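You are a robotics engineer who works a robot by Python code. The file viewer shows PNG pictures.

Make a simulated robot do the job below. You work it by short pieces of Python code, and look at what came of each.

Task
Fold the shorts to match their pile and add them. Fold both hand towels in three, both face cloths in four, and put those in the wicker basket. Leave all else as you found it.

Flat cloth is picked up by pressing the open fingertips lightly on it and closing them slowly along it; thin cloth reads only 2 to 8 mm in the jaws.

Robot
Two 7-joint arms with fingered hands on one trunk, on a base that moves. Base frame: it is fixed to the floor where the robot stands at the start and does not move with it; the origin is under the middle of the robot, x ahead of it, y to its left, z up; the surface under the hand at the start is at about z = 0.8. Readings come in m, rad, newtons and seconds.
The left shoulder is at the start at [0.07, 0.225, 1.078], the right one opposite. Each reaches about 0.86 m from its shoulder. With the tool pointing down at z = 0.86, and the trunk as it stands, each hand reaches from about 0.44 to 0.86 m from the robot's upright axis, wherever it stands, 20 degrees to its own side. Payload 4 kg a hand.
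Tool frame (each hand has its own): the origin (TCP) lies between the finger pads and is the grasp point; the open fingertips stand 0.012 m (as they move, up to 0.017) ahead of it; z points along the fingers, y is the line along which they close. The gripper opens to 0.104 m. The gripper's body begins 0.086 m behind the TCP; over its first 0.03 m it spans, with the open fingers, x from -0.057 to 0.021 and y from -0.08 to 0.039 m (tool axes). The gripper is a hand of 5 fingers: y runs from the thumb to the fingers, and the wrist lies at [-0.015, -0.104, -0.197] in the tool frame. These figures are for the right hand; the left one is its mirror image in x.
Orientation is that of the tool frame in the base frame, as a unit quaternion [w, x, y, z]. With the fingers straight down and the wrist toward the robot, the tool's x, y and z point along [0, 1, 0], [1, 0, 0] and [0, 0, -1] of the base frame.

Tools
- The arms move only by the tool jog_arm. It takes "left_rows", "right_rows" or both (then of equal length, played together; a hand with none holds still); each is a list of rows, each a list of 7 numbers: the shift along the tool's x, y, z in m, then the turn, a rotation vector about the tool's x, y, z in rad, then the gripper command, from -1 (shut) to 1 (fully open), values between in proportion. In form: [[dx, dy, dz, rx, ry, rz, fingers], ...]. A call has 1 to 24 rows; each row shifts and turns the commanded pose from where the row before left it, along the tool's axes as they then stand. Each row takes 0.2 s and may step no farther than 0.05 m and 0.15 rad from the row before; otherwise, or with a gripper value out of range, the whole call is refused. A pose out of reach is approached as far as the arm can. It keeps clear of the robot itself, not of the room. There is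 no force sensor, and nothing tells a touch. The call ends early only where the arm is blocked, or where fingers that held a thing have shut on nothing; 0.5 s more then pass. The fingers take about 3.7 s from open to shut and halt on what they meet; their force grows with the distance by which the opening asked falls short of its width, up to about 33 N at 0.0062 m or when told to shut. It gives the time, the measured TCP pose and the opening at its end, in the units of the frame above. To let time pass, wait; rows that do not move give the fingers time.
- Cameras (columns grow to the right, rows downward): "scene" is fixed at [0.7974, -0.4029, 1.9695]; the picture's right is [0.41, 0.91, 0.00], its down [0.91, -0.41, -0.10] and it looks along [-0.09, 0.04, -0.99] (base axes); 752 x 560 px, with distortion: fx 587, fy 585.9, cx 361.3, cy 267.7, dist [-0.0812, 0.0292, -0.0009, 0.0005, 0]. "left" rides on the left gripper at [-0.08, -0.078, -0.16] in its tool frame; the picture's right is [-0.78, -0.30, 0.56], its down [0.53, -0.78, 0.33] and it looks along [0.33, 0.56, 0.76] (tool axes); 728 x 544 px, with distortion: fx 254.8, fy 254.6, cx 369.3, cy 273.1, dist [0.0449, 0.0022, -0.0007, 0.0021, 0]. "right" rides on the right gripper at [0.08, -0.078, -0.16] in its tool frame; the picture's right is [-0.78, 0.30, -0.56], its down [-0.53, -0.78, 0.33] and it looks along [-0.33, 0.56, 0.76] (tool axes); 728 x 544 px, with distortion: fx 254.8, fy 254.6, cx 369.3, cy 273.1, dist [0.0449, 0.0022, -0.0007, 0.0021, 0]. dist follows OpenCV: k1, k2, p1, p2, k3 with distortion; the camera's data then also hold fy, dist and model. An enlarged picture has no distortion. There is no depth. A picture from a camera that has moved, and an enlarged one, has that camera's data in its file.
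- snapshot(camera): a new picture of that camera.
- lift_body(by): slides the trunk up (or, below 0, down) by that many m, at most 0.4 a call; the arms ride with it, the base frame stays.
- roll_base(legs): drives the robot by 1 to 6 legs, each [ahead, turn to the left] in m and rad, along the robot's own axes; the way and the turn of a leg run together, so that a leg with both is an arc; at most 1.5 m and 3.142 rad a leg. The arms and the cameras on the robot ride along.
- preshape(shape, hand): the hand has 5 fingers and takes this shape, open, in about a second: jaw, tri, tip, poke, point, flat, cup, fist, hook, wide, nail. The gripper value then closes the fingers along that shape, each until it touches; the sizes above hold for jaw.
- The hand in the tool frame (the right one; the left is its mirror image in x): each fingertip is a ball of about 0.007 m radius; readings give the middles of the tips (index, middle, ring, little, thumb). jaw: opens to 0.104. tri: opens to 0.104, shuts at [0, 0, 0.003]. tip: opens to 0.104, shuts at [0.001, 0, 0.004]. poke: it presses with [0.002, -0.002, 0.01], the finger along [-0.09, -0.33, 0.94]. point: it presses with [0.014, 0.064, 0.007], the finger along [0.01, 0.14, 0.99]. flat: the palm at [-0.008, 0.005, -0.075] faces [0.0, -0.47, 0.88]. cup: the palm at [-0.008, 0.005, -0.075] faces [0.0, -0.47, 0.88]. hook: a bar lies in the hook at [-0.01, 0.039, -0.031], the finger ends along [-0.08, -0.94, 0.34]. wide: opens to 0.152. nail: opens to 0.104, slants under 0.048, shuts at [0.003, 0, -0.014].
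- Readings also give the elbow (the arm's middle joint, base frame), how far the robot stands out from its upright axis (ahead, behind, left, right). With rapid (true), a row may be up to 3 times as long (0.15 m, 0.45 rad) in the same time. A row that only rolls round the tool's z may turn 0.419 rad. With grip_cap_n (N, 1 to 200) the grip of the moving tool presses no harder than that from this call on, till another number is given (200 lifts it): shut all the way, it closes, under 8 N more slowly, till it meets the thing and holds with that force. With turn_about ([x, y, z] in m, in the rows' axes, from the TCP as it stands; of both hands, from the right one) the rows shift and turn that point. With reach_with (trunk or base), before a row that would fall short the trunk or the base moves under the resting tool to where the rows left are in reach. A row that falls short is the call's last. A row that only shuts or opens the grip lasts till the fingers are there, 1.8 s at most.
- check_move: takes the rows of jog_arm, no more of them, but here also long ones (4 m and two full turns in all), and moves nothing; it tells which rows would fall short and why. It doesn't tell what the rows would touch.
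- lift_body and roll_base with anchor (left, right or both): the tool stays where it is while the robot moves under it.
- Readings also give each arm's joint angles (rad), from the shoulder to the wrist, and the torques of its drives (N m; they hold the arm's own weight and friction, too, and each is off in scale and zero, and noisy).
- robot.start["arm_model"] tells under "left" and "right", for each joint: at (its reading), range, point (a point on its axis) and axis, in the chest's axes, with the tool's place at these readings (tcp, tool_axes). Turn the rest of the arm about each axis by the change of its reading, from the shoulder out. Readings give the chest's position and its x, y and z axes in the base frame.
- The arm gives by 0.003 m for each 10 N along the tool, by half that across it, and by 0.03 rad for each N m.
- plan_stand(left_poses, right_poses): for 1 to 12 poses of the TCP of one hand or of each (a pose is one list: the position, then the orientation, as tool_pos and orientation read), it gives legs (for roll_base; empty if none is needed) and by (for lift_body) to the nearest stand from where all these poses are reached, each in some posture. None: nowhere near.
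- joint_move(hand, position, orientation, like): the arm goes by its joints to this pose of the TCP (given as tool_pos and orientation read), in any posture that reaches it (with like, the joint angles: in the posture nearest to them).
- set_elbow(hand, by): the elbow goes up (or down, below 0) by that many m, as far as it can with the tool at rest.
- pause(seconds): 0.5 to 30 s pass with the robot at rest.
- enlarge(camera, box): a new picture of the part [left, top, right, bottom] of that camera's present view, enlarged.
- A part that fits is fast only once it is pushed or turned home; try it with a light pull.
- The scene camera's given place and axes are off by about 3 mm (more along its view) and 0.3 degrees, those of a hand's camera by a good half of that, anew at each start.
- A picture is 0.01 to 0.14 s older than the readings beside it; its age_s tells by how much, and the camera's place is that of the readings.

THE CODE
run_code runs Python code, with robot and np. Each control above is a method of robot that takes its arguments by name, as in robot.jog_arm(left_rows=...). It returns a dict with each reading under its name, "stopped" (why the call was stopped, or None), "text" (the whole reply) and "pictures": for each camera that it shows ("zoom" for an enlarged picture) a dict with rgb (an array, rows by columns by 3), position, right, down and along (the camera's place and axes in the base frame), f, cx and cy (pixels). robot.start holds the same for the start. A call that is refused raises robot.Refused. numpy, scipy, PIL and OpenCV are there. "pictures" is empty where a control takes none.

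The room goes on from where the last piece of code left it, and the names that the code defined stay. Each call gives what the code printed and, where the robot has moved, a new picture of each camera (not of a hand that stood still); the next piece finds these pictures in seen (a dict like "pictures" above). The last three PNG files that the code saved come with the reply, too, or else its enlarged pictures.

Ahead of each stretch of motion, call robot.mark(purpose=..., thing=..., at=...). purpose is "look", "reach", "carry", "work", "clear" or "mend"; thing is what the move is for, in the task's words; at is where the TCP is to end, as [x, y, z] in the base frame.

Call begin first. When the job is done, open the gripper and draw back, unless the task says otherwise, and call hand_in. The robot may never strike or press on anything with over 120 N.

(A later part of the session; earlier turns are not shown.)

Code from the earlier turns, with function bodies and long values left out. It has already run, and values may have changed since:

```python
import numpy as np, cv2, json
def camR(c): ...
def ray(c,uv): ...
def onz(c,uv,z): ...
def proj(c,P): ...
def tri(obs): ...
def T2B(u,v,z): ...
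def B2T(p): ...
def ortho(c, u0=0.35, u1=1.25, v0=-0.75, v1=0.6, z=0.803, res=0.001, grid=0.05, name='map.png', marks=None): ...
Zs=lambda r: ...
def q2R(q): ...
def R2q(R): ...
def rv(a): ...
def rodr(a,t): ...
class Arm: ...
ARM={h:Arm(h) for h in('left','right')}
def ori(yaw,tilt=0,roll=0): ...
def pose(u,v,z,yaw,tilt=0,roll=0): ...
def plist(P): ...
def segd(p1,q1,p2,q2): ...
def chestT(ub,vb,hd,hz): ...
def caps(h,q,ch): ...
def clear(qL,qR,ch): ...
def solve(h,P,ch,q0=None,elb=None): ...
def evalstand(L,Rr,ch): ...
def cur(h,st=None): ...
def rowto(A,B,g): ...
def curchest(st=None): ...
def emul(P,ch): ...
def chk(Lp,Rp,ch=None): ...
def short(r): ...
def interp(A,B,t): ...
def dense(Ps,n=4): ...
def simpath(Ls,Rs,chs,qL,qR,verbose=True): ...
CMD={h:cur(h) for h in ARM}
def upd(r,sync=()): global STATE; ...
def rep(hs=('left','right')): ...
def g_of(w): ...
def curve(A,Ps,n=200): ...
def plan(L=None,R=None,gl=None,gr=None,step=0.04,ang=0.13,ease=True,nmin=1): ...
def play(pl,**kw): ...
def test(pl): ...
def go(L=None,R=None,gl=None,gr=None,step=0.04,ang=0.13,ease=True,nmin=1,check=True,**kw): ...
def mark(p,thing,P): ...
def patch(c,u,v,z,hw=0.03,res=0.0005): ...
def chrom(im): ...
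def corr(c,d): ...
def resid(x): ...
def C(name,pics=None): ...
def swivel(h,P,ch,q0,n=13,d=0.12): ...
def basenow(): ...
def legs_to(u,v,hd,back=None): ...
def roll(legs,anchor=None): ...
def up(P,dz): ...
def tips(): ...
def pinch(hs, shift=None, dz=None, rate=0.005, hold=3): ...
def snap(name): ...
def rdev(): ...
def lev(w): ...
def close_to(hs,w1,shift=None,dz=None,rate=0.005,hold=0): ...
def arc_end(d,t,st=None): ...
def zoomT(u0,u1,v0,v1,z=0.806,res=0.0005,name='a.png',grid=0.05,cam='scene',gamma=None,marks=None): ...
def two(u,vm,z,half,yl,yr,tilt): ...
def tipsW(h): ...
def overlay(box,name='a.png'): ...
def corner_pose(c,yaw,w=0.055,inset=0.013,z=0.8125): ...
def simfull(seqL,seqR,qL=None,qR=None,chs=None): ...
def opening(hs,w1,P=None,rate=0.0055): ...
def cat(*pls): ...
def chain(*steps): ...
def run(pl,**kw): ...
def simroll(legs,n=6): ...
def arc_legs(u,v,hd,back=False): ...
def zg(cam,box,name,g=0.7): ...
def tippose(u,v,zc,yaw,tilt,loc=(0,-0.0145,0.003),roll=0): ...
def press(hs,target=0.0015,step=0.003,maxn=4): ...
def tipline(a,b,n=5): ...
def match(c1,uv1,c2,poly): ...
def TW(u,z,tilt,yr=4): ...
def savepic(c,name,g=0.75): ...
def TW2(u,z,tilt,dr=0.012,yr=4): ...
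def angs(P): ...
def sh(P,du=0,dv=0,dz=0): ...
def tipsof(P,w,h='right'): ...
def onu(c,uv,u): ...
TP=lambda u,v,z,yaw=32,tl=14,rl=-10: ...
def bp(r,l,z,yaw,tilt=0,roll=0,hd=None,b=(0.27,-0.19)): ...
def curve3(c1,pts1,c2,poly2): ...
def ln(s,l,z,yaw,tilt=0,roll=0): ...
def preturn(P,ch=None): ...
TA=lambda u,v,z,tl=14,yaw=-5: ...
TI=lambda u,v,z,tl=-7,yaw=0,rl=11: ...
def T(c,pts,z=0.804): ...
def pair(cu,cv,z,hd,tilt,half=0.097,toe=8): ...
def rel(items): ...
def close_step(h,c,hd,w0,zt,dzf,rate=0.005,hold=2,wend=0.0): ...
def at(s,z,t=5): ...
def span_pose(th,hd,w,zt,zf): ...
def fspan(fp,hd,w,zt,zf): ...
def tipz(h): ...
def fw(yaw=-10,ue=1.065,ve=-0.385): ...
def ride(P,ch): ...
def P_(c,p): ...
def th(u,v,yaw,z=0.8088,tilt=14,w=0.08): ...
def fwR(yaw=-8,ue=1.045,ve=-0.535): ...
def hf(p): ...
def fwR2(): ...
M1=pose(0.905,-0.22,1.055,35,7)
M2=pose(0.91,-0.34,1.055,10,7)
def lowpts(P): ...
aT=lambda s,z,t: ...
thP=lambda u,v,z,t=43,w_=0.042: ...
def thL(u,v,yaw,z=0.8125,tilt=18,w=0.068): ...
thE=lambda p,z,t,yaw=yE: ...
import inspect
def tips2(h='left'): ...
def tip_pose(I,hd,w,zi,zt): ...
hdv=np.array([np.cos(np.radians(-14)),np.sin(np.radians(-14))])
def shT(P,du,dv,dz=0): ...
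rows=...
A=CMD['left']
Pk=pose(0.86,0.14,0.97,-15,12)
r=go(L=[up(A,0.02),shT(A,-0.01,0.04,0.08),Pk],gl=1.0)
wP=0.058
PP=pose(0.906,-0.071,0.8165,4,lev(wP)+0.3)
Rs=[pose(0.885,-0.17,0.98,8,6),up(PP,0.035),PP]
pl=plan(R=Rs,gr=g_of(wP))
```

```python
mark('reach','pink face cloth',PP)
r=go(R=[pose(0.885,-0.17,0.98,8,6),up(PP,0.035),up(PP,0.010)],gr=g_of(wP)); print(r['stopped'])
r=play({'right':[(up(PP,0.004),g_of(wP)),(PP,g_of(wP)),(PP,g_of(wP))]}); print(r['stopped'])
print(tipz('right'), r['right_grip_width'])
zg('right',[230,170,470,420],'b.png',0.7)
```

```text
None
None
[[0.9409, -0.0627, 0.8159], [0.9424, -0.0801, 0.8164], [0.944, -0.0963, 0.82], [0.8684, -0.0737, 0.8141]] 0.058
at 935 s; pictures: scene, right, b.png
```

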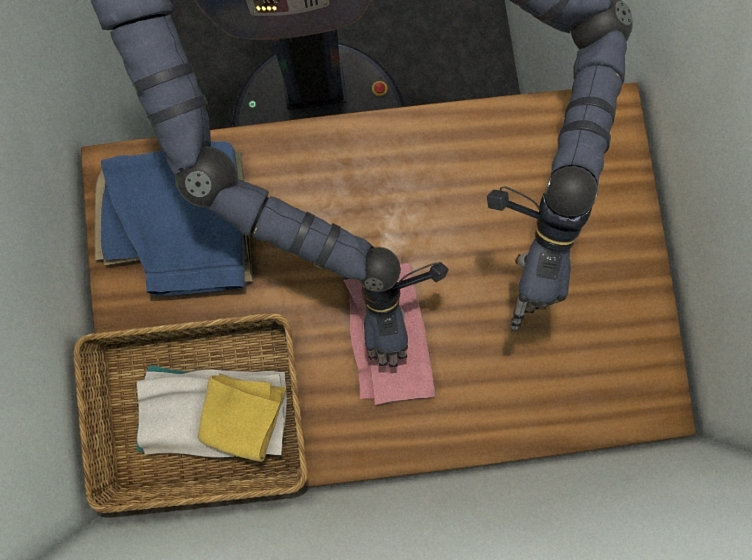

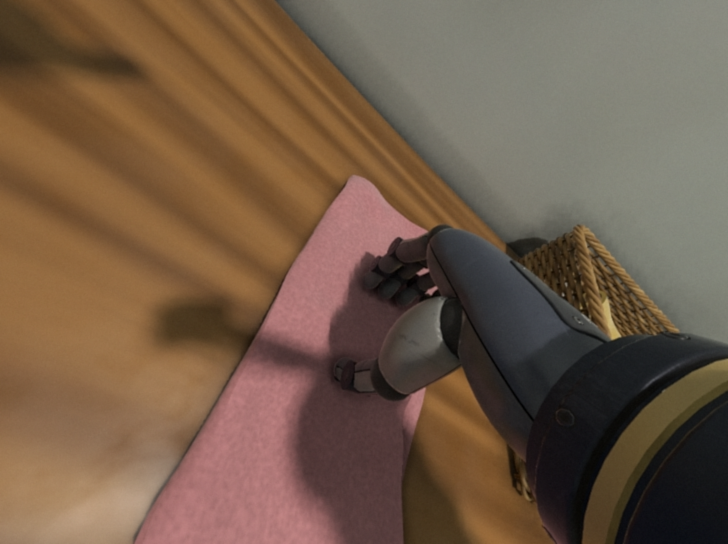

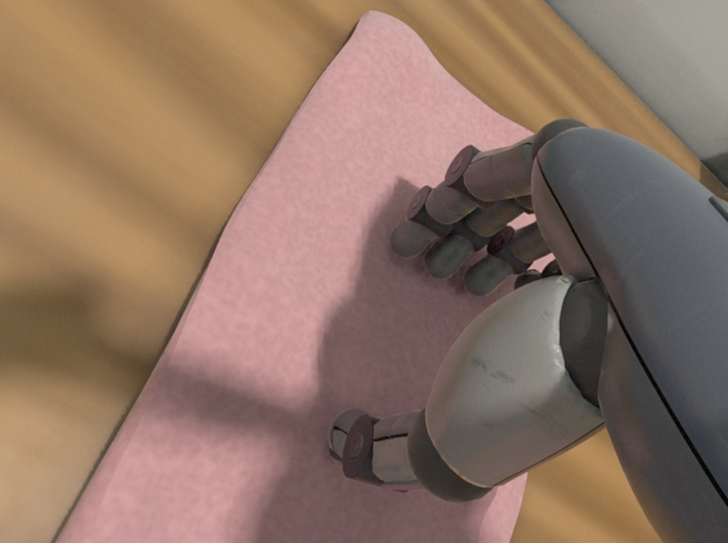

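```python
PP=pose(0.906,-0.071,0.8152,4,lev(wP)-0.6)
r=play({'right':[(PP,g_of(wP)),(PP,g_of(wP))]}); print(r['stopped'],tipz('right'))
mark('work','pink face cloth',PP)
r=close_to(['right'],0.028); print(r['stopped'],tipz('right'),r['right_grip_width'])
zg('right',[230,170,470,420],'b.png',0.7)
zg('left',[440,120,728,350],'c.png',0.7)
```

```text
None [[0.9408, -0.0621, 0.8143], [0.9423, -0.0795, 0.8148], [0.944, -0.0958, 0.8183], [0.8683, -0.0733, 0.8137]]
None [[0.9216, -0.0635, 0.8133], [0.9252, -0.0802, 0.8135], [0.9243, -0.0976, 0.8167], [0.8969, -0.0701, 0.816]] 0.0251
at 941 s; pictures: scene, right, b.png, c.png
```

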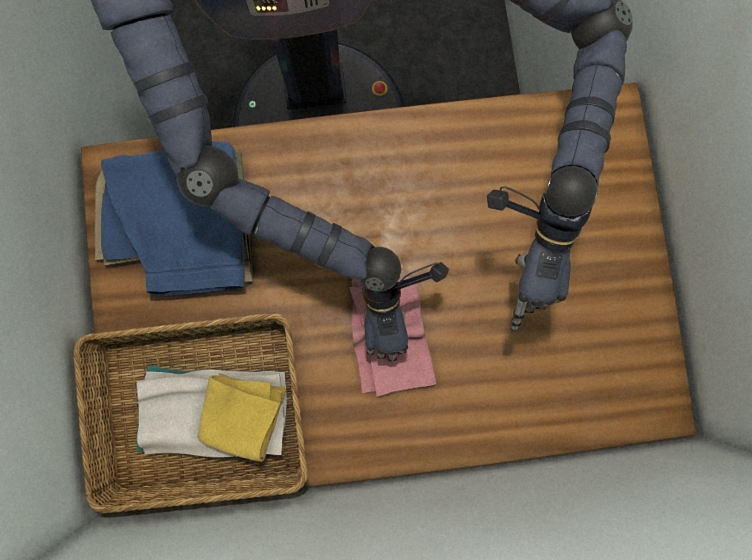

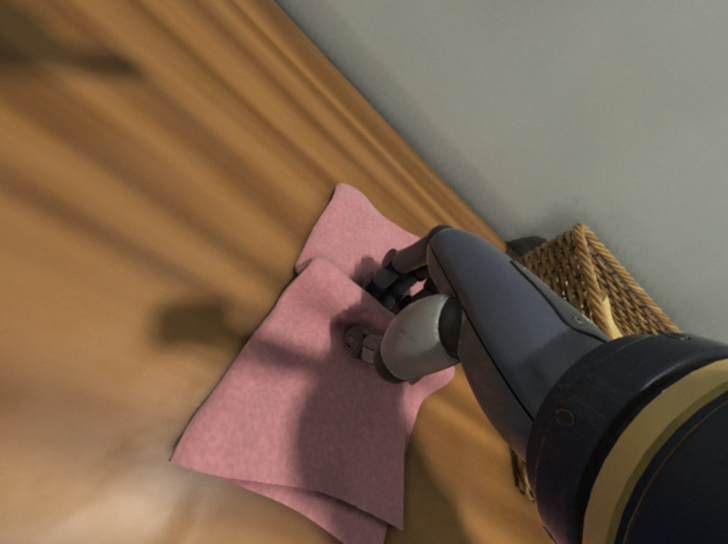

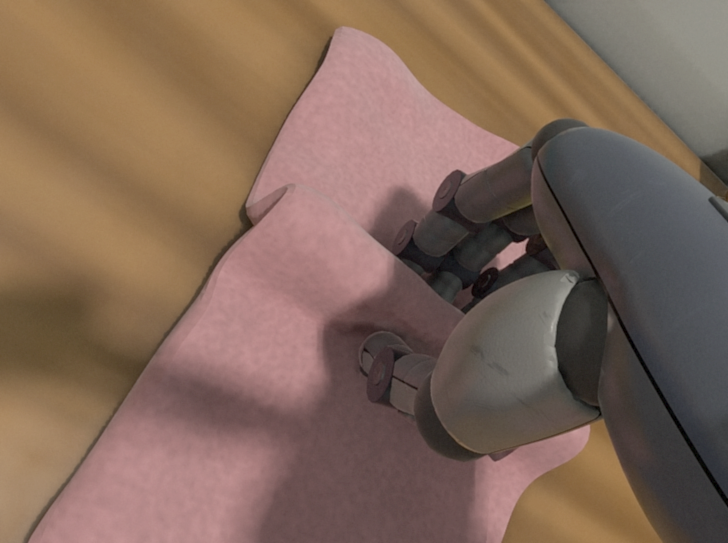

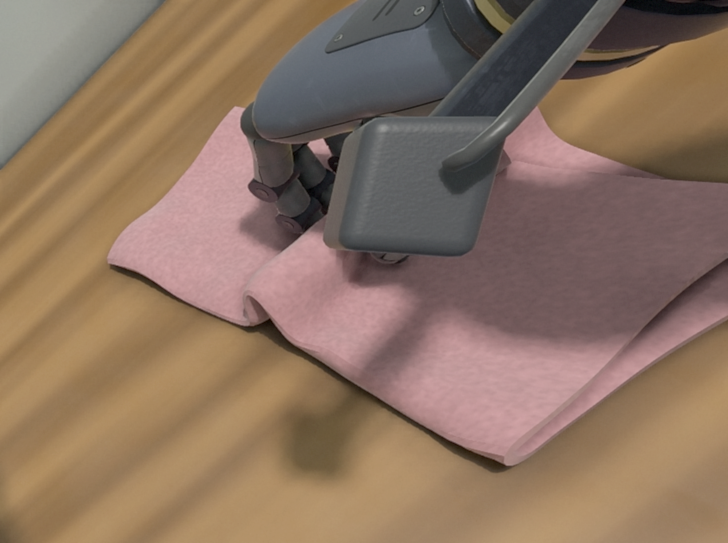

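```python
zoomT(0.70,1.1,-0.27,0.13,0.808,0.0005,'a.png')
```

```text
at 943 s; pictures: a.png
```

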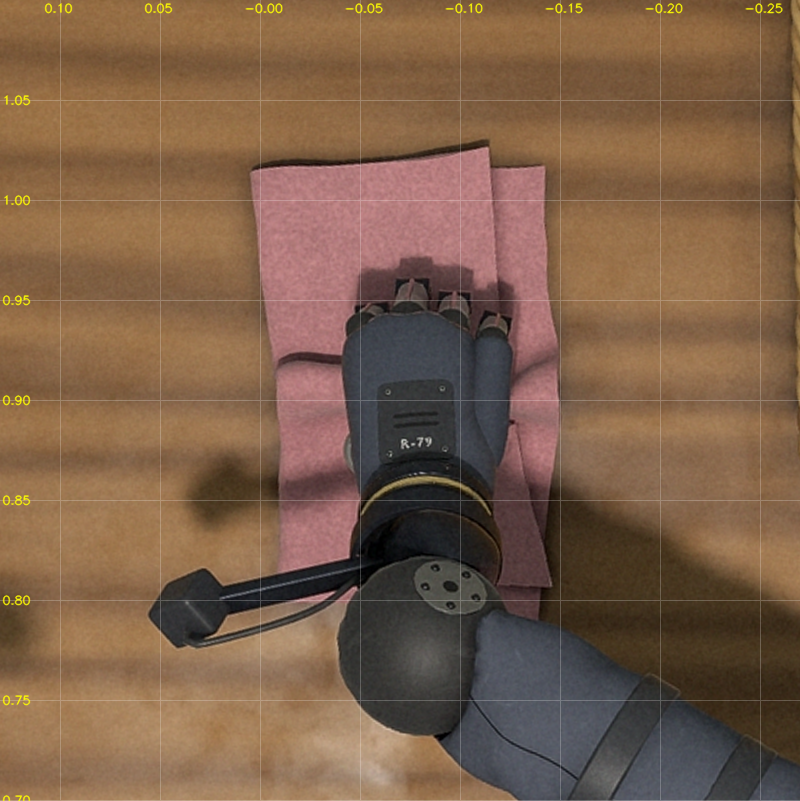

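```python
r=close_to(['right'],0,hold=3); print(r['stopped'],tipz('right'),r['right_grip_width'])
zg('right',[230,170,470,420],'b.png',0.7)
zg('left',[440,120,728,350],'c.png',0.7)
zoomT(0.70,1.1,-0.27,0.13,0.808,0.0005,'a.png')
```

```text
None [[0.9182, -0.0635, 0.8144], [0.9193, -0.0797, 0.8144], [0.9187, -0.0975, 0.8174], [0.8962, -0.0713, 0.8155]] 0.0173
at 949 s; pictures: scene, right, b.png, c.png, a.png
```

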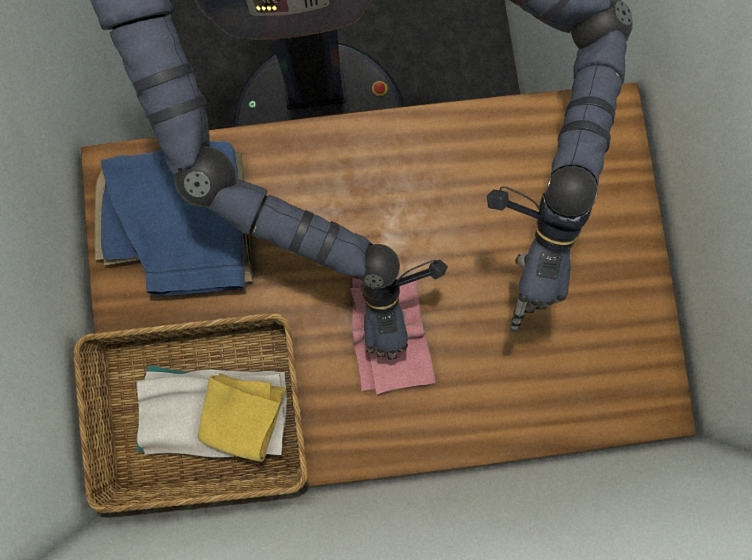

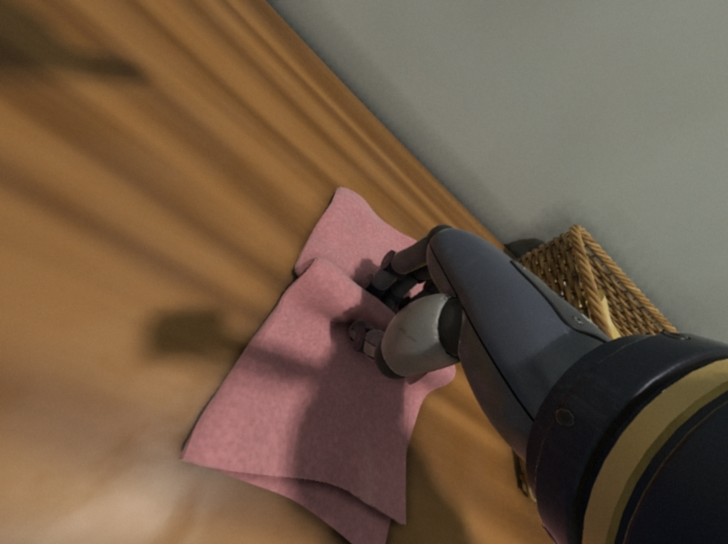

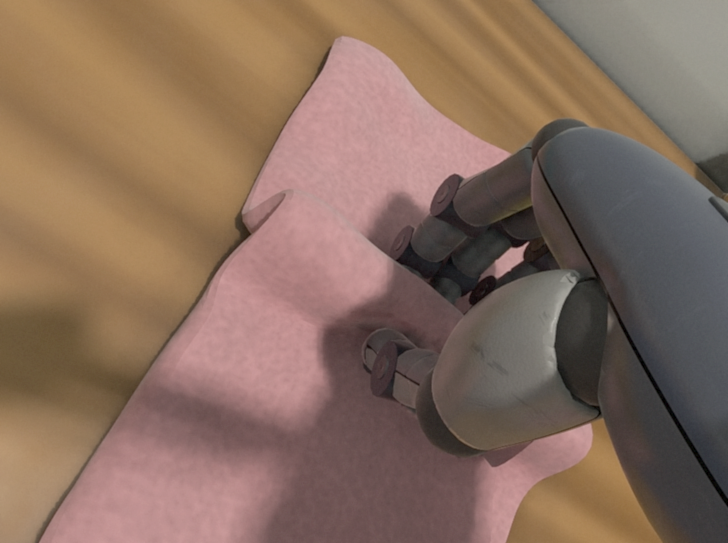

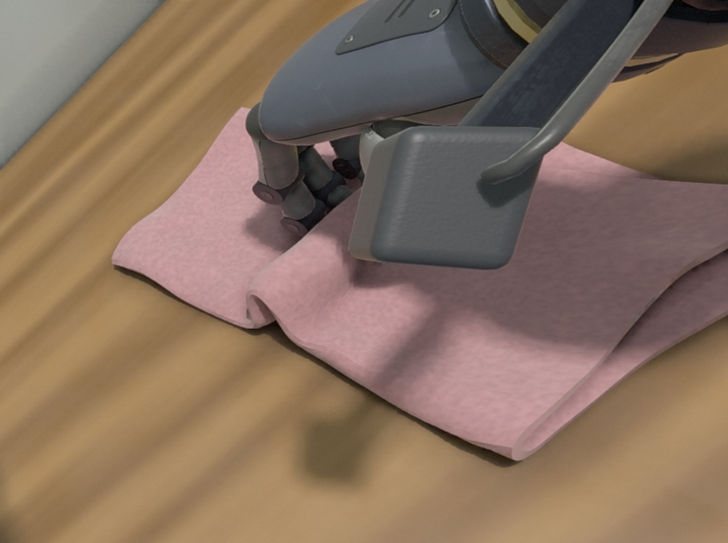

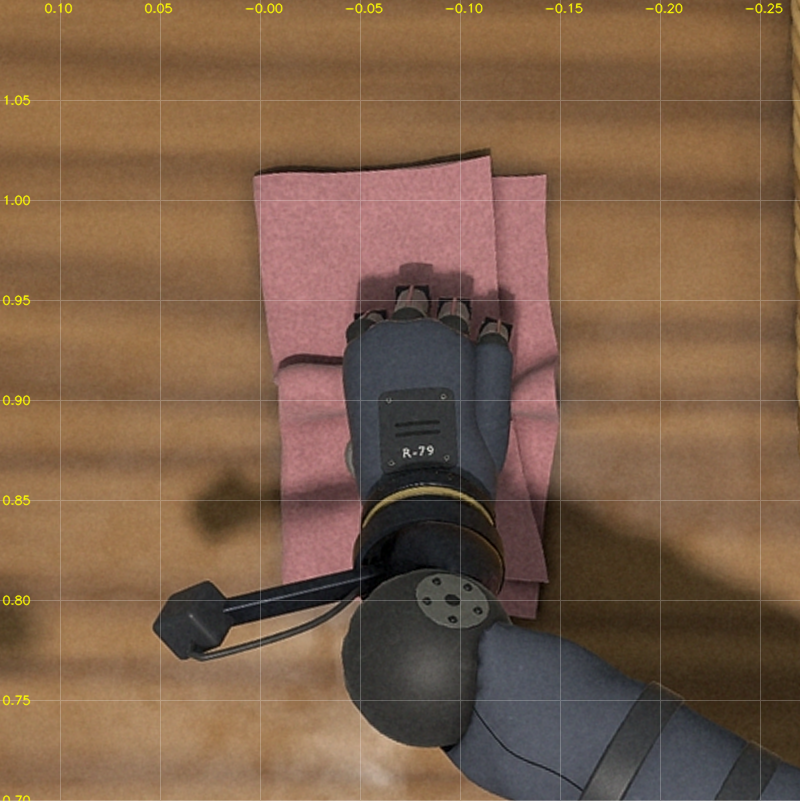

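```python
A=CMD['right']
Ptop=pose(0.905,-0.085,0.99,8,3)
mark('carry','pink face cloth',Ptop)
rows=[(up(A,dz),-1) for dz in (0.005,0.012,0.022,0.036,0.054,0.075)]
B=rows[-1][0]
rows+=[(interp(B,Ptop,t),-1) for t in (0.24,0.48,0.72,0.9,1.0)]
r=play({'right':rows}); print(r['stopped'],r['right_grip_width'])
zg('right',[150,170,470,480],'b.png',0.7)
zg('left',[380,0,728,300],'c.png',0.7)
```

```text
None 0.017
at 953 s; pictures: scene, right, b.png, c.png
```

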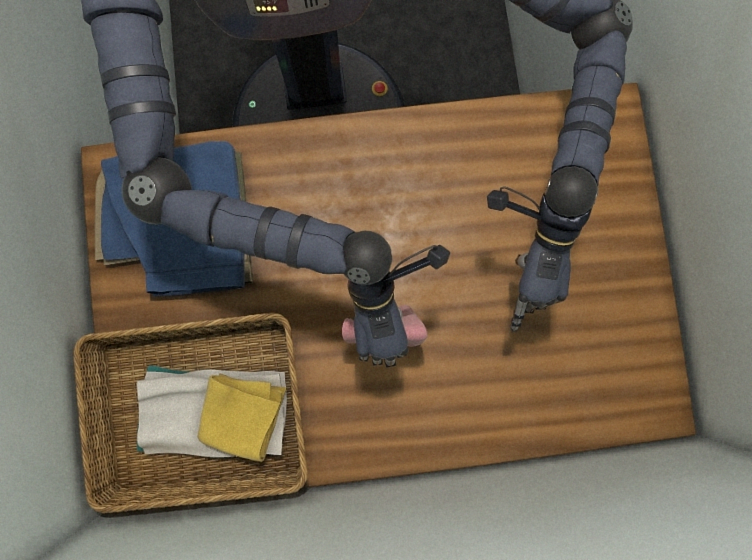

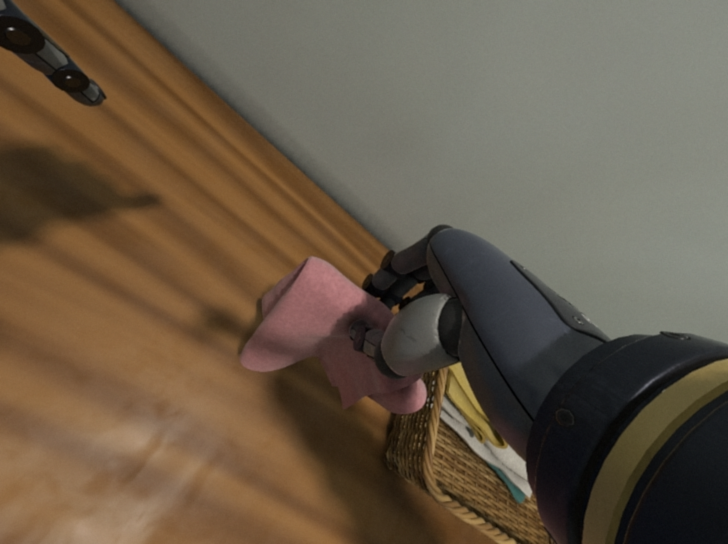

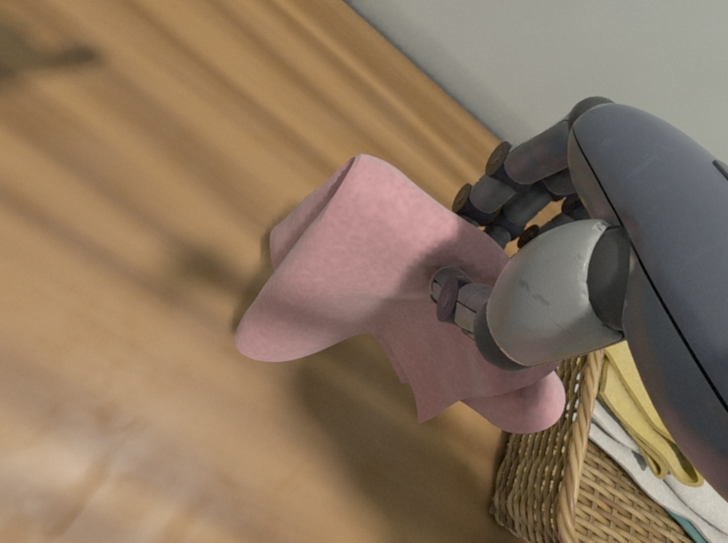

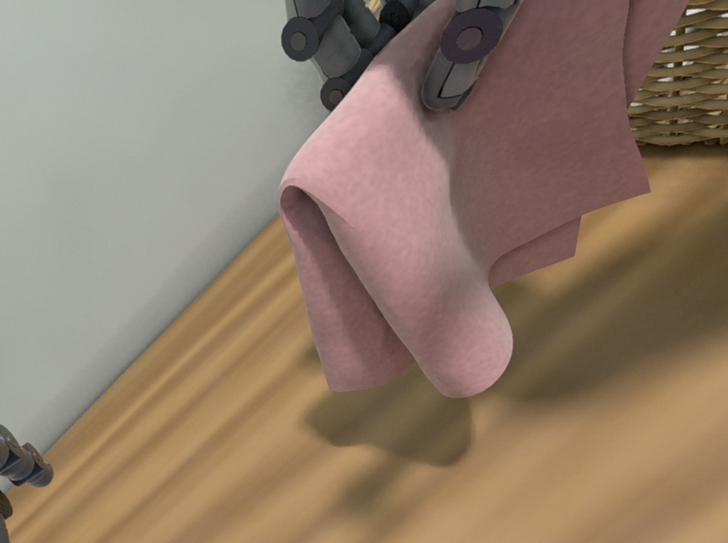

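```python
zoomT(0.78,1.03,-0.2,0.05,0.95,0.00035,'a.png')
zoomT(0.8,1.2,-0.69,-0.24,0.845,0.0005,'b.png')
zg('left',[400,0,728,260],'c.png',0.6)
```

```text
at 957 s; pictures: a.png, b.png, c.png
```

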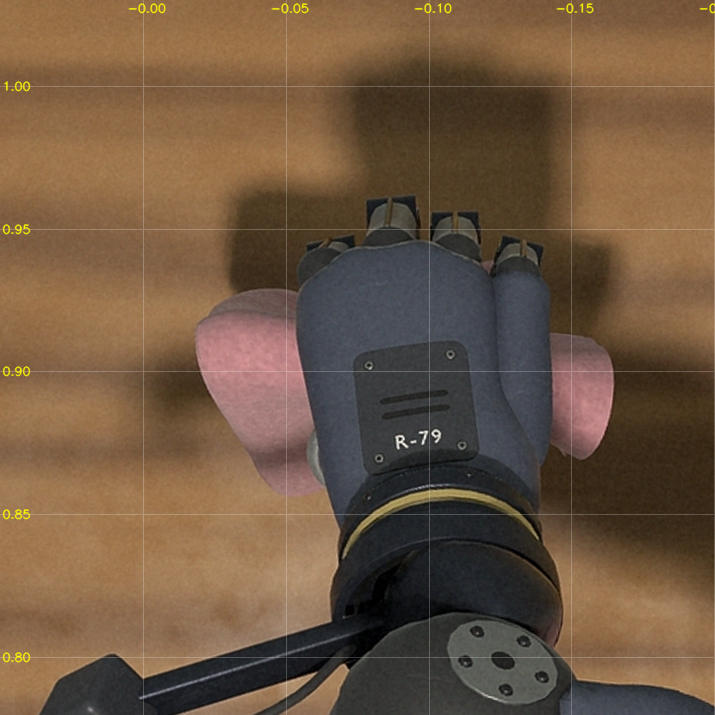

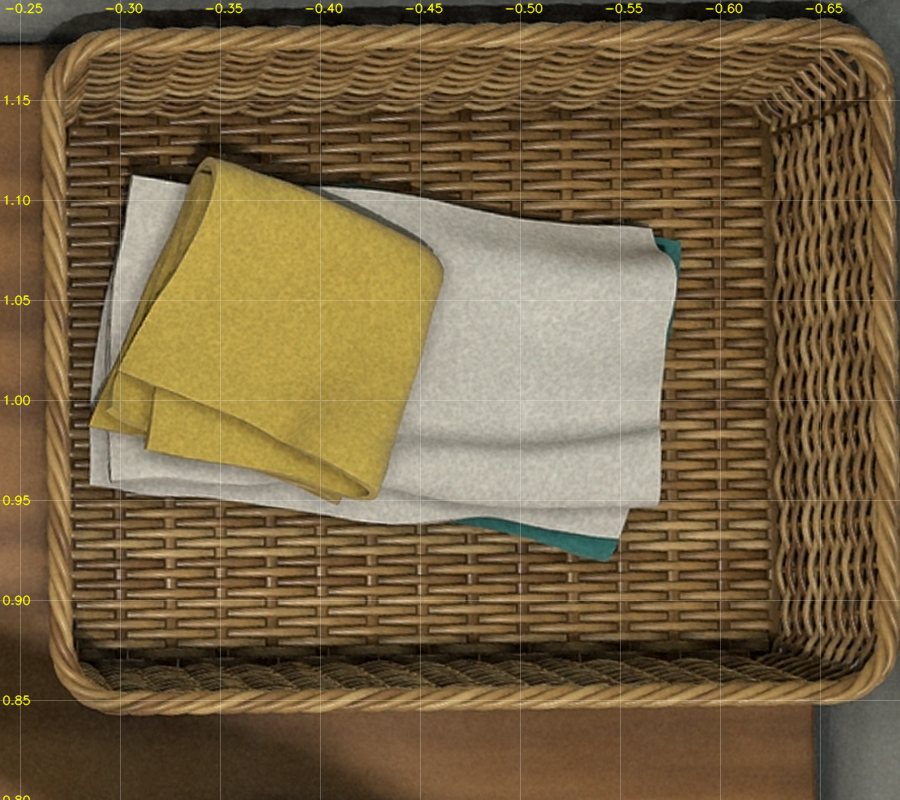

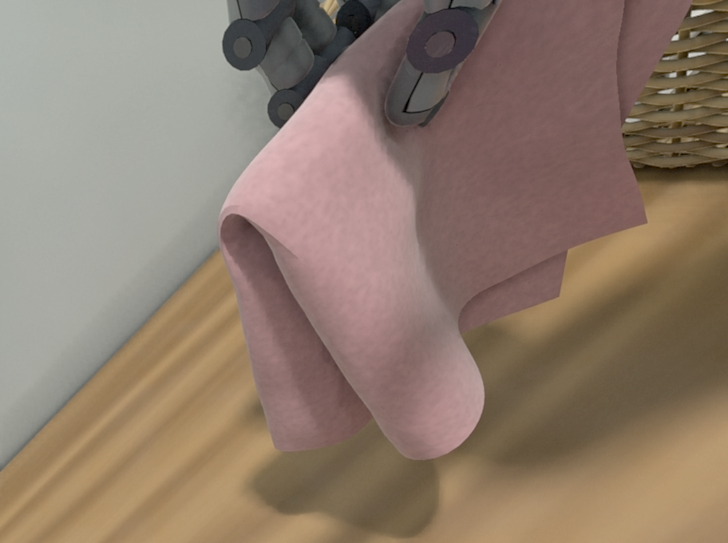

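```python
def desc(P):
    p=B2T(P[0]); R=P[1]
    ex=T2B(1,0,0)-T2B(0,0,0); ey=T2B(0,1,0)-T2B(0,0,0)
    y=R[:,1]; z=R[:,2]
    return (np.round(p,3).tolist(), round(np.degrees(np.arctan2(y@ey,y@ex)),1), round(np.degrees(np.arcsin(y[2])),1))
print('M1',desc(M1)); print('M2',desc(M2))
for P in fwR2(): print(desc(P))
print(r['right_joint angles'] if 'right_joint angles' in r else r.keys(), np.round(B2T(np.array(r['right_elbow'])),3))
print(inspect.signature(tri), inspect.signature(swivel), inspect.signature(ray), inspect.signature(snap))
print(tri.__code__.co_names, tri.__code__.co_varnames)
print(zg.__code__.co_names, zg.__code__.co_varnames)
```

```text
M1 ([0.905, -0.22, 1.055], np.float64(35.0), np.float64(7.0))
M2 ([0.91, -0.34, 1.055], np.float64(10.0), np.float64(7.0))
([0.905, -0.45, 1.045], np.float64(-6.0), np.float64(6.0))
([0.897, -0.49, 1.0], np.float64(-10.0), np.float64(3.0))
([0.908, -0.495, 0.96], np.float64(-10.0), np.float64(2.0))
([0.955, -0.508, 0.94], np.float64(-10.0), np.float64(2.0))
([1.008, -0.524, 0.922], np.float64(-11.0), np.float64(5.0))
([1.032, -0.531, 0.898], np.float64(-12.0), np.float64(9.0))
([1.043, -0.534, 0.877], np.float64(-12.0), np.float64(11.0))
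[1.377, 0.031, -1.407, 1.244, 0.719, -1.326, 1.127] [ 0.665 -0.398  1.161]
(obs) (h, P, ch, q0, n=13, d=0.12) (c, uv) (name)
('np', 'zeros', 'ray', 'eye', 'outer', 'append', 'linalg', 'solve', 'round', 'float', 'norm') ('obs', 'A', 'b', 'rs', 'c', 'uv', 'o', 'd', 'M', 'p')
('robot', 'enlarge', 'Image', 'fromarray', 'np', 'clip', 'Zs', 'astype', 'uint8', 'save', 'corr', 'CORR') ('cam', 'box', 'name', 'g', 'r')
at 957 s; pictures: none, as the robot has not moved
```

```python
cL=robot.enlarge(camera='left',box=[400,0,728,260])['pictures']['zoom']
cR=robot.enlarge(camera='right',box=[150,170,470,480])['pictures']['zoom']
savepic(cL,'c.png',0.6); savepic(cR,'b.png',0.6)
for nm,a,b in [('near upper corner',(647,222),(420,421)),('corner2',(560,296),(405,383)),('ridge tube end',(232,208),(358,155)),('far tube bottom',(276,450),(272,232)),('near tube bottom',(415,460),(238,345))]:
    print(nm,tri([(cL,a),(cR,b)]))
print(B2T(cur('right')[0]))
```

```text
near upper corner (array([ 0.78064626, -0.41647169,  0.88501064]), [0.0001, 0.0001])
corner2 (array([ 0.80428434, -0.42156528,  0.84712201]), [0.0005, 0.0005])
ridge tube end (array([ 0.85484512, -0.30737971,  1.00098758]), [0.0016, 0.0016])
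far tube bottom (array([ 0.86682431, -0.30326158,  0.87375705]), [0.0026, 0.0026])
near tube bottom (array([ 0.8054414 , -0.30555037,  0.87797195]), [0.0059, 0.0059])
[ 0.90422671 -0.08545349  0.9907    ]
at 959 s; pictures: c.png, b.png
```

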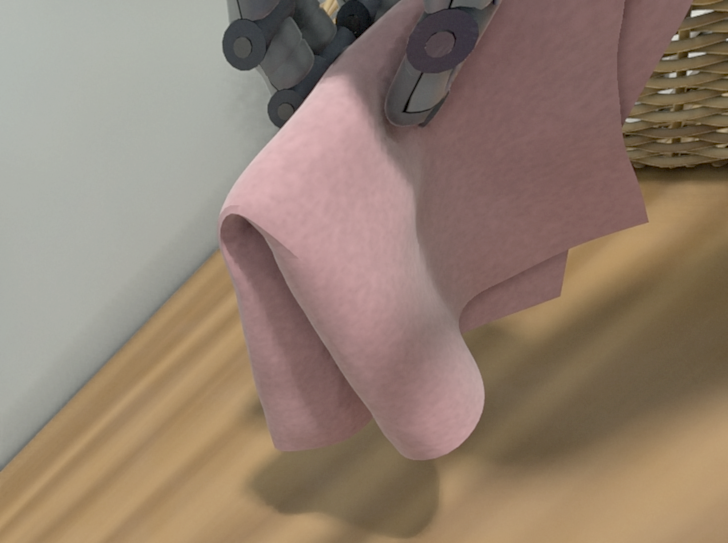

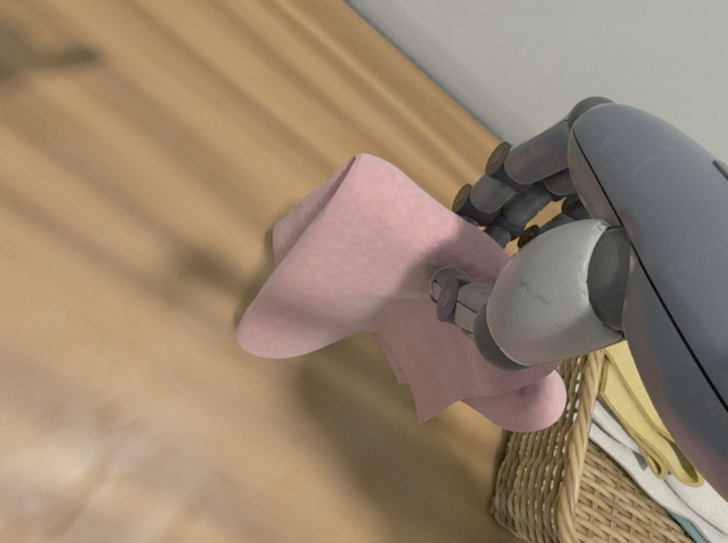

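```python
p0,R0=cur('right')
for q in [(0.78064626,-0.41647169,0.88501064),(0.80428434,-0.42156528,0.84712201),(0.85484512,-0.30737971,1.00098758),(0.86682431,-0.30326158,0.87375705),(0.8054414,-0.30555037,0.87797195)]:
    print(np.round(R0.T@(np.array(q)-p0),3))
M1=pose(0.905,-0.2,1.065,33,7); M2=pose(0.91,-0.34,1.065,10,7)
def fwR3():
    return [pose(0.90,-0.455,1.055,-6,6),pose(0.905,-0.497,1.015,-10,3),pose(0.935,-0.505,0.986,-10,2),pose(0.956,-0.510,0.963,-10,2),pose(0.993,-0.517,0.943,-10,3),pose(1.025,-0.524,0.919,-11,5),pose(1.047,-0.529,0.897,-11,9),pose(1.056,-0.531,0.880,-11,11)]
qs=simfull([CMD['left']],[M1])
print(swivel('right',M1,curchest(),qs[1]))
```

```text
[-0.062 -0.046  0.103]
[-0.063 -0.024  0.142]
[ 0.059  0.012 -0.009]
[0.065 0.017 0.118]
[ 0.051 -0.043  0.111]
0 err 0.0 arm/wall/body [0.09 0.15 0.27] eL [0.45 0.31 1.07] eR [ 0.67 -0.4   1.16] [ 0.6  1.  -0.5  1.8  0.9 -1.   0.2] [ 1.4  0.  -1.4  1.3  0.7 -1.3  1.1]
1 err 0.0 arm/wall/body [0.12 0.1  0.28] eL [0.45 0.31 1.07] eR [ 0.64 -0.54  1.18] [ 0.6  1.  -0.5  1.8  0.9 -1.   0.2] [ 1.4  0.5 -1.3  1.6  1.1 -1.1  0.5]
[(-12, array([ 0.92766523,  0.04502835, -0.41998136,  1.56186977,  0.47891828,
       -1.59961018,  0.04727112]), array([ 0.61652561, -0.41146445,  1.03858776]), np.float64(0.4075198184992741)), (-11, array([ 0.9526831 ,  0.09655317, -0.48303102,  1.56189995,  0.53748303,
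       -1.57005508,  0.10034695]), array([ 0.62051712, -0.427242  ,  1.04546932]), np.float64(0.43707492365549694)), (-10, array([ 0.9810479 ,  0.14631858, -0.54766921,  1.56192928,  0.59435626,
       -1.53752752,  0.15156659]), array([ 0.62426485, -0.44240888,  1.05367646]), np.float64(0.46960247758770457)), (-9, array([ 1.0127551 ,  0.19397692, -0.61403761,  1.56195759,  0.64940405,
       -1.50230199,  0.2007799 ]), array([ 0.62773666, -0.45683245,  1.06312614]), np.float64(0.5048280118409019)), (-8, array([ 1.04776645,  0.23917716, -0.68222465,  1.56198475,  0.70252914,
       -1.4646778 ,  0.24787298]), array([ 0.63090446, -0.47039072,  1.07371576]), np.float64(0.5424521976330896)), (-7, array([ 1.08600118,  0.28157877, -0.75226293,  1.56201059,  0.75367493,
       -1.42496766,  0.29277138]), array([ 0.63374539, -0.48297732,  1.08532656]), np.float64(0.5821623440811325)), (-6, array([ 1.12733073,  0.32086606, -0.82412974,  1.56203497,  0.80282789,
       -1.38348382,  0.33544145]), array([ 0.63624265, -0.49450547,  1.09782866]), np.float64(0.6236461780667655)), (-5, array([ 1.1715777 ,  0.3567608 , -0.89775093,  1.56205775,  0.85001832,
       -1.34052351,  0.37588966]), array([ 0.63838585, -0.50491047,  1.11108732]), np.float64(0.6666064890084202)), (-4, array([ 1.21851904,  0.38903126, -0.97300797,  1.56207881,  0.89531888,
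       -1.29635507,  0.41415942]), array([ 0.6401707 , -0.51414998,  1.1249695 ]), np.float64(0.710774930081667)), (-3, array([ 1.26789278,  0.41749632, -1.04974727,  1.56209805,  0.93884127,
       -1.25120664,  0.45032579]), array([ 0.64159824, -0.52220244,  1.13934986]), np.float64(0.755923358569871)), (-2, array([ 1.31940683,  0.4420245 , -1.12779043,  1.56211539,  0.98073144,
       -1.20525844,  0.48448836]), array([ 0.64267365, -0.52906367,  1.1541154 ]), np.float64(0.8018715591387633)), (-1, array([ 1.37274844,  0.46252842, -1.20694403,  1.56213075,  1.02116397,
       -1.15863913,  0.51676293]), array([ 0.64340479, -0.53474225,  1.16916832]), np.float64(0.8484908722931379)), (0, array([ 1.42759269,  0.47895619, -1.28700771,  1.5621441 ,  1.06033649,
       -1.11142608,  0.54727284]), array([ 0.6438008 , -0.53925463,  1.18442702]), np.float64(0.8803861863860625)), (0, array([ 1.42759269,  0.47895619, -1.28700771,  1.5621441 ,  1.06033649,
       -1.11142608,  0.54727284]), array([ 0.6438008 , -0.53925463,  1.18442702]), np.float64(0.8803861863860625)), (1, array([ 1.4836085 ,  0.49128135, -1.36777903,  1.56215543,  1.0984644 ,
       -1.06364946,  0.57613983]), array([ 0.64387077, -0.54262017,  1.19982506]), np.float64(0.8927113492577478)), (2, array([ 1.54046512,  0.49949349, -1.44905995,  1.56216472,  1.135779  ,
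       -1.01529626,  0.60347673]), array([ 0.64362273, -0.54485709,  1.21530956]), np.float64(0.9009234919364936)), (3, array([ 1.59783181,  0.50358928, -1.53065437,  1.56217201,  1.17252415,
       -0.96631967,  0.62937782]), array([ 0.64306286, -0.54597902,  1.23083741]), np.float64(0.9050192771136027)), (4, array([ 1.65537867,  0.50356673, -1.61236842,  1.56217735,  1.20895746,
       -0.91664695,  0.6539106 ]), array([ 0.64219515, -0.54599279,  1.24637154]), np.float64(0.9049967323352577)), (5, array([ 1.7127753 ,  0.49942225, -1.69400807,  1.5621808 ,  1.24535332,
       -0.86618869,  0.67710607]), array([ 0.64102128, -0.54489734,  1.26187667]), np.float64(0.8716219308861288)), (6, array([ 1.76968863,  0.49115098, -1.77537585,  1.56218244,  1.2820091 ,
       -0.81484904,  0.69894668]), array([ 0.63954092, -0.5426838 ,  1.27731478]), np.float64(0.7902541478355762)), (7, array([ 1.82578047,  0.47875092, -1.8562667 ,  1.56218238,  1.31925531,
       -0.7625373 ,  0.71935039]), array([ 0.63775236, -0.53933685,  1.29264052]), np.float64(0.7093632996215227)), (8, array([ 1.88070497,  0.46223124, -1.9364628 ,  1.56218074,  1.35747134,
       -0.70918182,  0.73814806]), array([ 0.63565356, -0.53483758,  1.30779654]), np.float64(0.6291672038431833)), (9, array([ 1.93410586,  0.44162574, -2.01572622,  1.56217765,  1.39710905,
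       -0.65474793,  0.75505058]), array([ 0.63324377, -0.52916822,  1.3227088 ]), np.float64(0.5499037839759735)), (10, array([ 1.98561237,  0.41701343, -2.09378644,  1.56217326,  1.43872757,
       -0.59926307,  0.76959938]), array([ 0.63052577, -0.52231957,  1.33728179]), np.float64(0.47184355830636093)), (11, array([ 2.03483092,  0.38855075, -2.17031616,  1.56216771,  1.48304232,
       -0.54285583,  0.78109161]), array([ 0.62750945, -0.51430246,  1.35139314]), np.float64(0.3953138398674825)), (12, array([ 2.08132743,  0.35652575, -2.24488202,  1.56216117,  1.53098705,
       -0.48582198,  0.78846982]), array([ 0.62421737, -0.50516669,  1.36488675]), np.float64(0.3207479803075248))]
at 959 s; pictures: none, as the robot has not moved
```

```python
sw=swivel('right',M1,curchest(),qs[1])
for k in (0,2,4):
    q0=sw[k][1]; print('--- elbow z',round(sw[k][2][2],3))
    seq=[M1,M2]+fwR3()
    simfull([CMD['left']]*len(seq),seq,qL=qs[0],qR=q0)
```

```text
--- elbow z 1.039
0 err 0.0 arm/wall/body [0.09 0.15 0.18] eL [0.45 0.31 1.07] eR [ 0.6  -0.31  1.04] [ 0.6  1.  -0.5  1.8  0.9 -1.   0.2] [ 0.9 -0.2 -0.6  1.3 -0.  -1.5  0.6]
1 err 0.0 arm/wall/body [0.12 0.15 0.19] eL [0.45 0.31 1.07] eR [ 0.62 -0.41  1.04] [ 0.6  1.  -0.5  1.8  0.9 -1.   0.2] [ 0.9  0.  -0.4  1.6  0.5 -1.6  0. ]
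2 err 0.0 arm/wall/body [0.27 0.15 0.23] eL [0.45 0.31 1.07] eR [ 0.6  -0.47  1.02] [ 0.6  1.  -0.5  1.8  0.9 -1.   0.2] [ 0.8  0.2 -0.3  1.7  0.3 -1.7  0.2]
3 err 0.0 arm/wall/body [0.34 0.12 0.24] eL [0.45 0.31 1.07] eR [ 0.57 -0.52  1.01] [ 0.6  1.  -0.5  1.8  0.9 -1.   0.2] [ 0.8  0.4 -0.2  1.8  0.3 -1.7  0.3]
4 err 0.0 arm/wall/body [0.34 0.11 0.25] eL [0.45 0.31 1.07] eR [ 0.56 -0.53  1.  ] [ 0.6  1.  -0.5  1.8  0.9 -1.   0.2] [ 0.7  0.4 -0.1  1.7  0.3 -1.7  0.3]
5 err 0.0 arm/wall/body [0.34 0.11 0.25] eL [0.45 0.31 1.07] eR [ 0.56 -0.53  1.01] [ 0.6  1.  -0.5  1.8  0.9 -1.   0.2] [ 0.7  0.4 -0.1  1.5  0.3 -1.6  0.3]
6 err 0.0 arm/wall/body [0.34 0.11 0.25] eL [0.45 0.31 1.07] eR [ 0.57 -0.52  1.01] [ 0.6  1.  -0.5  1.8  0.9 -1.   0.2] [ 0.8  0.4 -0.1  1.4  0.3 -1.5  0.2]
7 err 0.0 arm/wall/body [0.34 0.12 0.25] eL [0.45 0.31 1.07] eR [ 0.59 -0.51  1.03] [ 0.6  1.  -0.5  1.8  0.9 -1.   0.2] [ 0.8  0.3 -0.2  1.2  0.2 -1.3  0.2]
8 err 0.0 arm/wall/body [0.34 0.11 0.26] eL [0.45 0.31 1.07] eR [ 0.6  -0.5   1.04] [ 0.6  1.  -0.5  1.8  0.9 -1.   0.2] [ 0.9  0.3 -0.2  1.   0.2 -1.1  0.2]
9 err 0.0 arm/wall/body [0.34 0.11 0.26] eL [0.45 0.31 1.07] eR [ 0.6  -0.5   1.04] [ 0.6  1.  -0.5  1.8  0.9 -1.   0.2] [ 0.9  0.3 -0.2  0.9  0.2 -0.9  0.2]
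10 err 0.0 arm/wall/body [0.34 0.11 0.26] eL [0.45 0.31 1.07] eR [ 0.61 -0.49  1.04] [ 0.6  1.  -0.5  1.8  0.9 -1.   0.2] [ 0.9  0.3 -0.2  0.8  0.2 -0.8  0.2]
--- elbow z 1.054
0 err 0.0 arm/wall/body [0.09 0.15 0.2 ] eL [0.45 0.31 1.07] eR [ 0.61 -0.33  1.05] [ 0.6  1.  -0.5  1.8  0.9 -1.   0.2] [ 1.  -0.2 -0.8  1.3  0.1 -1.5  0.7]
1 err 0.0 arm/wall/body [0.12 0.15 0.21] eL [0.45 0.31 1.07] eR [ 0.62 -0.44  1.05] [ 0.6  1.  -0.5  1.8  0.9 -1.   0.2] [ 1.   0.1 -0.5  1.6  0.6 -1.5  0.1]
2 err 0.0 arm/wall/body [0.27 0.13 0.25] eL [0.45 0.31 1.07] eR [ 0.6  -0.51  1.04] [ 0.6  1.  -0.5  1.8  0.9 -1.   0.2] [ 0.9  0.3 -0.4  1.7  0.5 -1.6  0.3]
3 err 0.0 arm/wall/body [0.34 0.08 0.27] eL [0.45 0.31 1.07] eR [ 0.57 -0.56  1.03] [ 0.6  1.  -0.5  1.8  0.9 -1.   0.2] [ 0.8  0.5 -0.3  1.8  0.4 -1.7  0.4]
4 err 0.0 arm/wall/body [0.34 0.07 0.27] eL [0.45 0.31 1.07] eR [ 0.55 -0.57  1.02] [ 0.6  1.  -0.5  1.8  0.9 -1.   0.2] [ 0.7  0.5 -0.3  1.7  0.4 -1.6  0.4]
5 err 0.0 arm/wall/body [0.34 0.07 0.27] eL [0.45 0.31 1.07] eR [ 0.56 -0.56  1.03] [ 0.6  1.  -0.5  1.8  0.9 -1.   0.2] [ 0.8  0.5 -0.3  1.5  0.4 -1.5  0.4]
6 err 0.0 arm/wall/body [0.34 0.08 0.27] eL [0.45 0.31 1.07] eR [ 0.57 -0.56  1.03] [ 0.6  1.  -0.5  1.8  0.9 -1.   0.2] [ 0.8  0.5 -0.3  1.4  0.4 -1.4  0.4]
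7 err 0.0 arm/wall/body [0.34 0.09 0.27] eL [0.45 0.31 1.07] eR [ 0.58 -0.54  1.04] [ 0.6  1.  -0.5  1.8  0.9 -1.   0.2] [ 0.9  0.4 -0.3  1.2  0.4 -1.3  0.3]
8 err 0.0 arm/wall/body [0.34 0.1  0.27] eL [0.45 0.31 1.07] eR [ 0.6  -0.53  1.05] [ 0.6  1.  -0.5  1.8  0.9 -1.   0.2] [ 0.9  0.4 -0.3  1.   0.3 -1.1  0.3]
9 err 0.0 arm/wall/body [0.34 0.11 0.27] eL [0.45 0.31 1.07] eR [ 0.6  -0.52  1.05] [ 0.6  1.  -0.5  1.8  0.9 -1.   0.2] [ 0.9  0.4 -0.3  0.9  0.3 -0.9  0.3]
10 err 0.0 arm/wall/body [0.34 0.11 0.27] eL [0.45 0.31 1.07] eR [ 0.61 -0.51  1.05] [ 0.6  1.  -0.5  1.8  0.9 -1.   0.2] [ 0.9  0.3 -0.4  0.8  0.3 -0.8  0.3]
--- elbow z 1.074
0 err 0.0 arm/wall/body [0.09 0.15 0.22] eL [0.45 0.31 1.07] eR [ 0.63 -0.35  1.07] [ 0.6  1.  -0.5  1.8  0.9 -1.   0.2] [ 1.  -0.1 -0.9  1.3  0.2 -1.5  0.8]
1 err 0.0 arm/wall/body [0.12 0.15 0.23] eL [0.45 0.31 1.07] eR [ 0.63 -0.47  1.07] [ 0.6  1.  -0.5  1.8  0.9 -1.   0.2] [ 1.   0.2 -0.7  1.6  0.7 -1.5  0.2]
2 err 0.0 arm/wall/body [0.27 0.1  0.27] eL [0.45 0.31 1.07] eR [ 0.6  -0.54  1.06] [ 0.6  1.  -0.5  1.8  0.9 -1.   0.2] [ 1.   0.5 -0.6  1.7  0.6 -1.6  0.5]
3 err 0.0 arm/wall/body [0.34 0.05 0.29] eL [0.45 0.31 1.07] eR [ 0.56 -0.6   1.06] [ 0.6  1.  -0.5  1.8  0.9 -1.   0.2] [ 0.9  0.6 -0.5  1.8  0.5 -1.6  0.6]
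4 err 0.0 arm/wall/body [0.34 0.03 0.3 ] eL [0.45 0.31 1.07] eR [ 0.55 -0.61  1.05] [ 0.6  1.  -0.5  1.8  0.9 -1.   0.2] [ 0.8  0.7 -0.4  1.7  0.5 -1.5  0.6]
5 err 0.0 arm/wall/body [0.34 0.04 0.29] eL [0.45 0.31 1.07] eR [ 0.56 -0.6   1.05] [ 0.6  1.  -0.5  1.8  0.9 -1.   0.2] [ 0.8  0.6 -0.5  1.5  0.5 -1.4  0.5]
6 err 0.0 arm/wall/body [0.34 0.05 0.29] eL [0.45 0.31 1.07] eR [ 0.56 -0.59  1.05] [ 0.6  1.  -0.5  1.8  0.9 -1.   0.2] [ 0.8  0.6 -0.5  1.4  0.5 -1.4  0.5]
7 err 0.0 arm/wall/body [0.34 0.06 0.29] eL [0.45 0.31 1.07] eR [ 0.58 -0.57  1.06] [ 0.6  1.  -0.5  1.8  0.9 -1.   0.2] [ 0.9  0.5 -0.5  1.2  0.5 -1.2  0.4]
8 err 0.0 arm/wall/body [0.34 0.08 0.29] eL [0.45 0.31 1.07] eR [ 0.6  -0.55  1.06] [ 0.6  1.  -0.5  1.8  0.9 -1.   0.2] [ 0.9  0.5 -0.5  1.   0.5 -1.1  0.4]
9 err 0.0 arm/wall/body [0.34 0.1  0.28] eL [0.45 0.31 1.07] eR [ 0.6  -0.53  1.06] [ 0.6  1.  -0.5  1.8  0.9 -1.   0.2] [ 1.   0.4 -0.5  0.9  0.4 -0.9  0.4]
10 err 0.0 arm/wall/body [0.34 0.11 0.28] eL [0.45 0.31 1.07] eR [ 0.61 -0.53  1.06] [ 0.6  1.  -0.5  1.8  0.9 -1.   0.2] [ 1.   0.4 -0.5  0.8  0.4 -0.8  0.4]
at 959 s; pictures: none, as the robot has not moved
```

```python
mark('carry','pink face cloth',fwR3()[-1])
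r=go(R=[pose(0.905,-0.125,1.045,18,5),M1],gr=-1,step=0.025,ang=0.09); print(r['stopped'],r['right_grip_width'])
e=B2T(np.array(r['right_elbow'])); print(np.round(e,3),r['right_joint angles'])
r=robot.set_elbow(hand='right',by=float(1.036-e[2])); upd(r,ARM)
print(r['stopped'],np.round(B2T(np.array(r['right_elbow'])),3),r['right_joint angles'],r['right_grip_width'])
print(np.round(B2T(np.array(r['right_tool_pos'])),3), desc(CMD['right']))
```

```text
None 0.0161
[ 0.644 -0.54   1.18 ] [1.41, 0.466, -1.262, 1.562, 1.042, -1.126, 0.55]
None [ 0.614 -0.409  1.037] [0.922, 0.023, -0.407, 1.559, 0.456, -1.606, 0.044] 0.011
[ 0.904 -0.201  1.065] ([0.904, -0.201, 1.065], np.float64(32.5), np.float64(7.0))
at 964 s; pictures: scene, right
```

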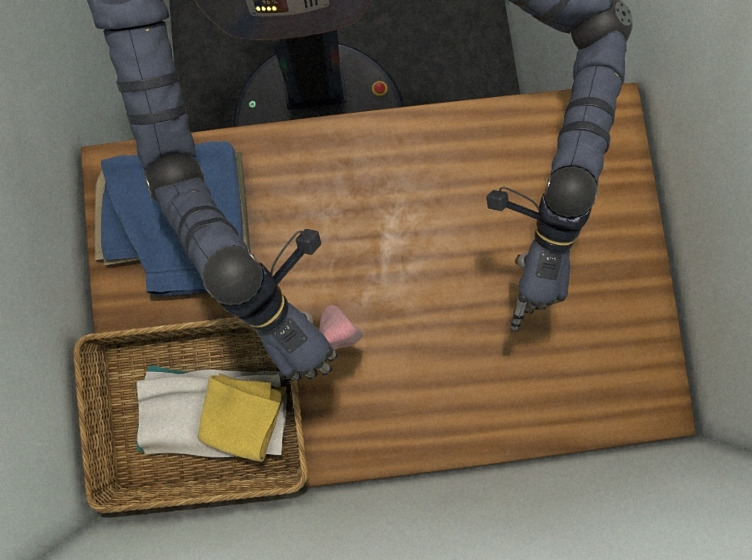

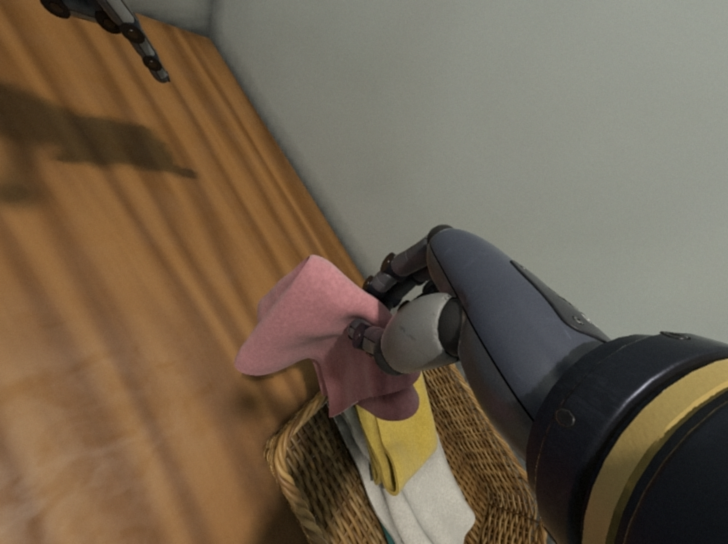

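```python
print(r['right_fingertips'])
zg('right',[150,170,470,480],'b.png',0.6)
zg('left',[400,0,728,260],'c.png',0.6)
```

```text
[[0.0046, 0.0143, 0.0042], [-0.011, 0.013, 0.0025], [-0.0275, 0.0076, -0.0001], [-0.0434, 0.0108, -0.0124], [0.0014, -0.0078, 0.0014]]
at 966 s; pictures: b.png, c.png
```

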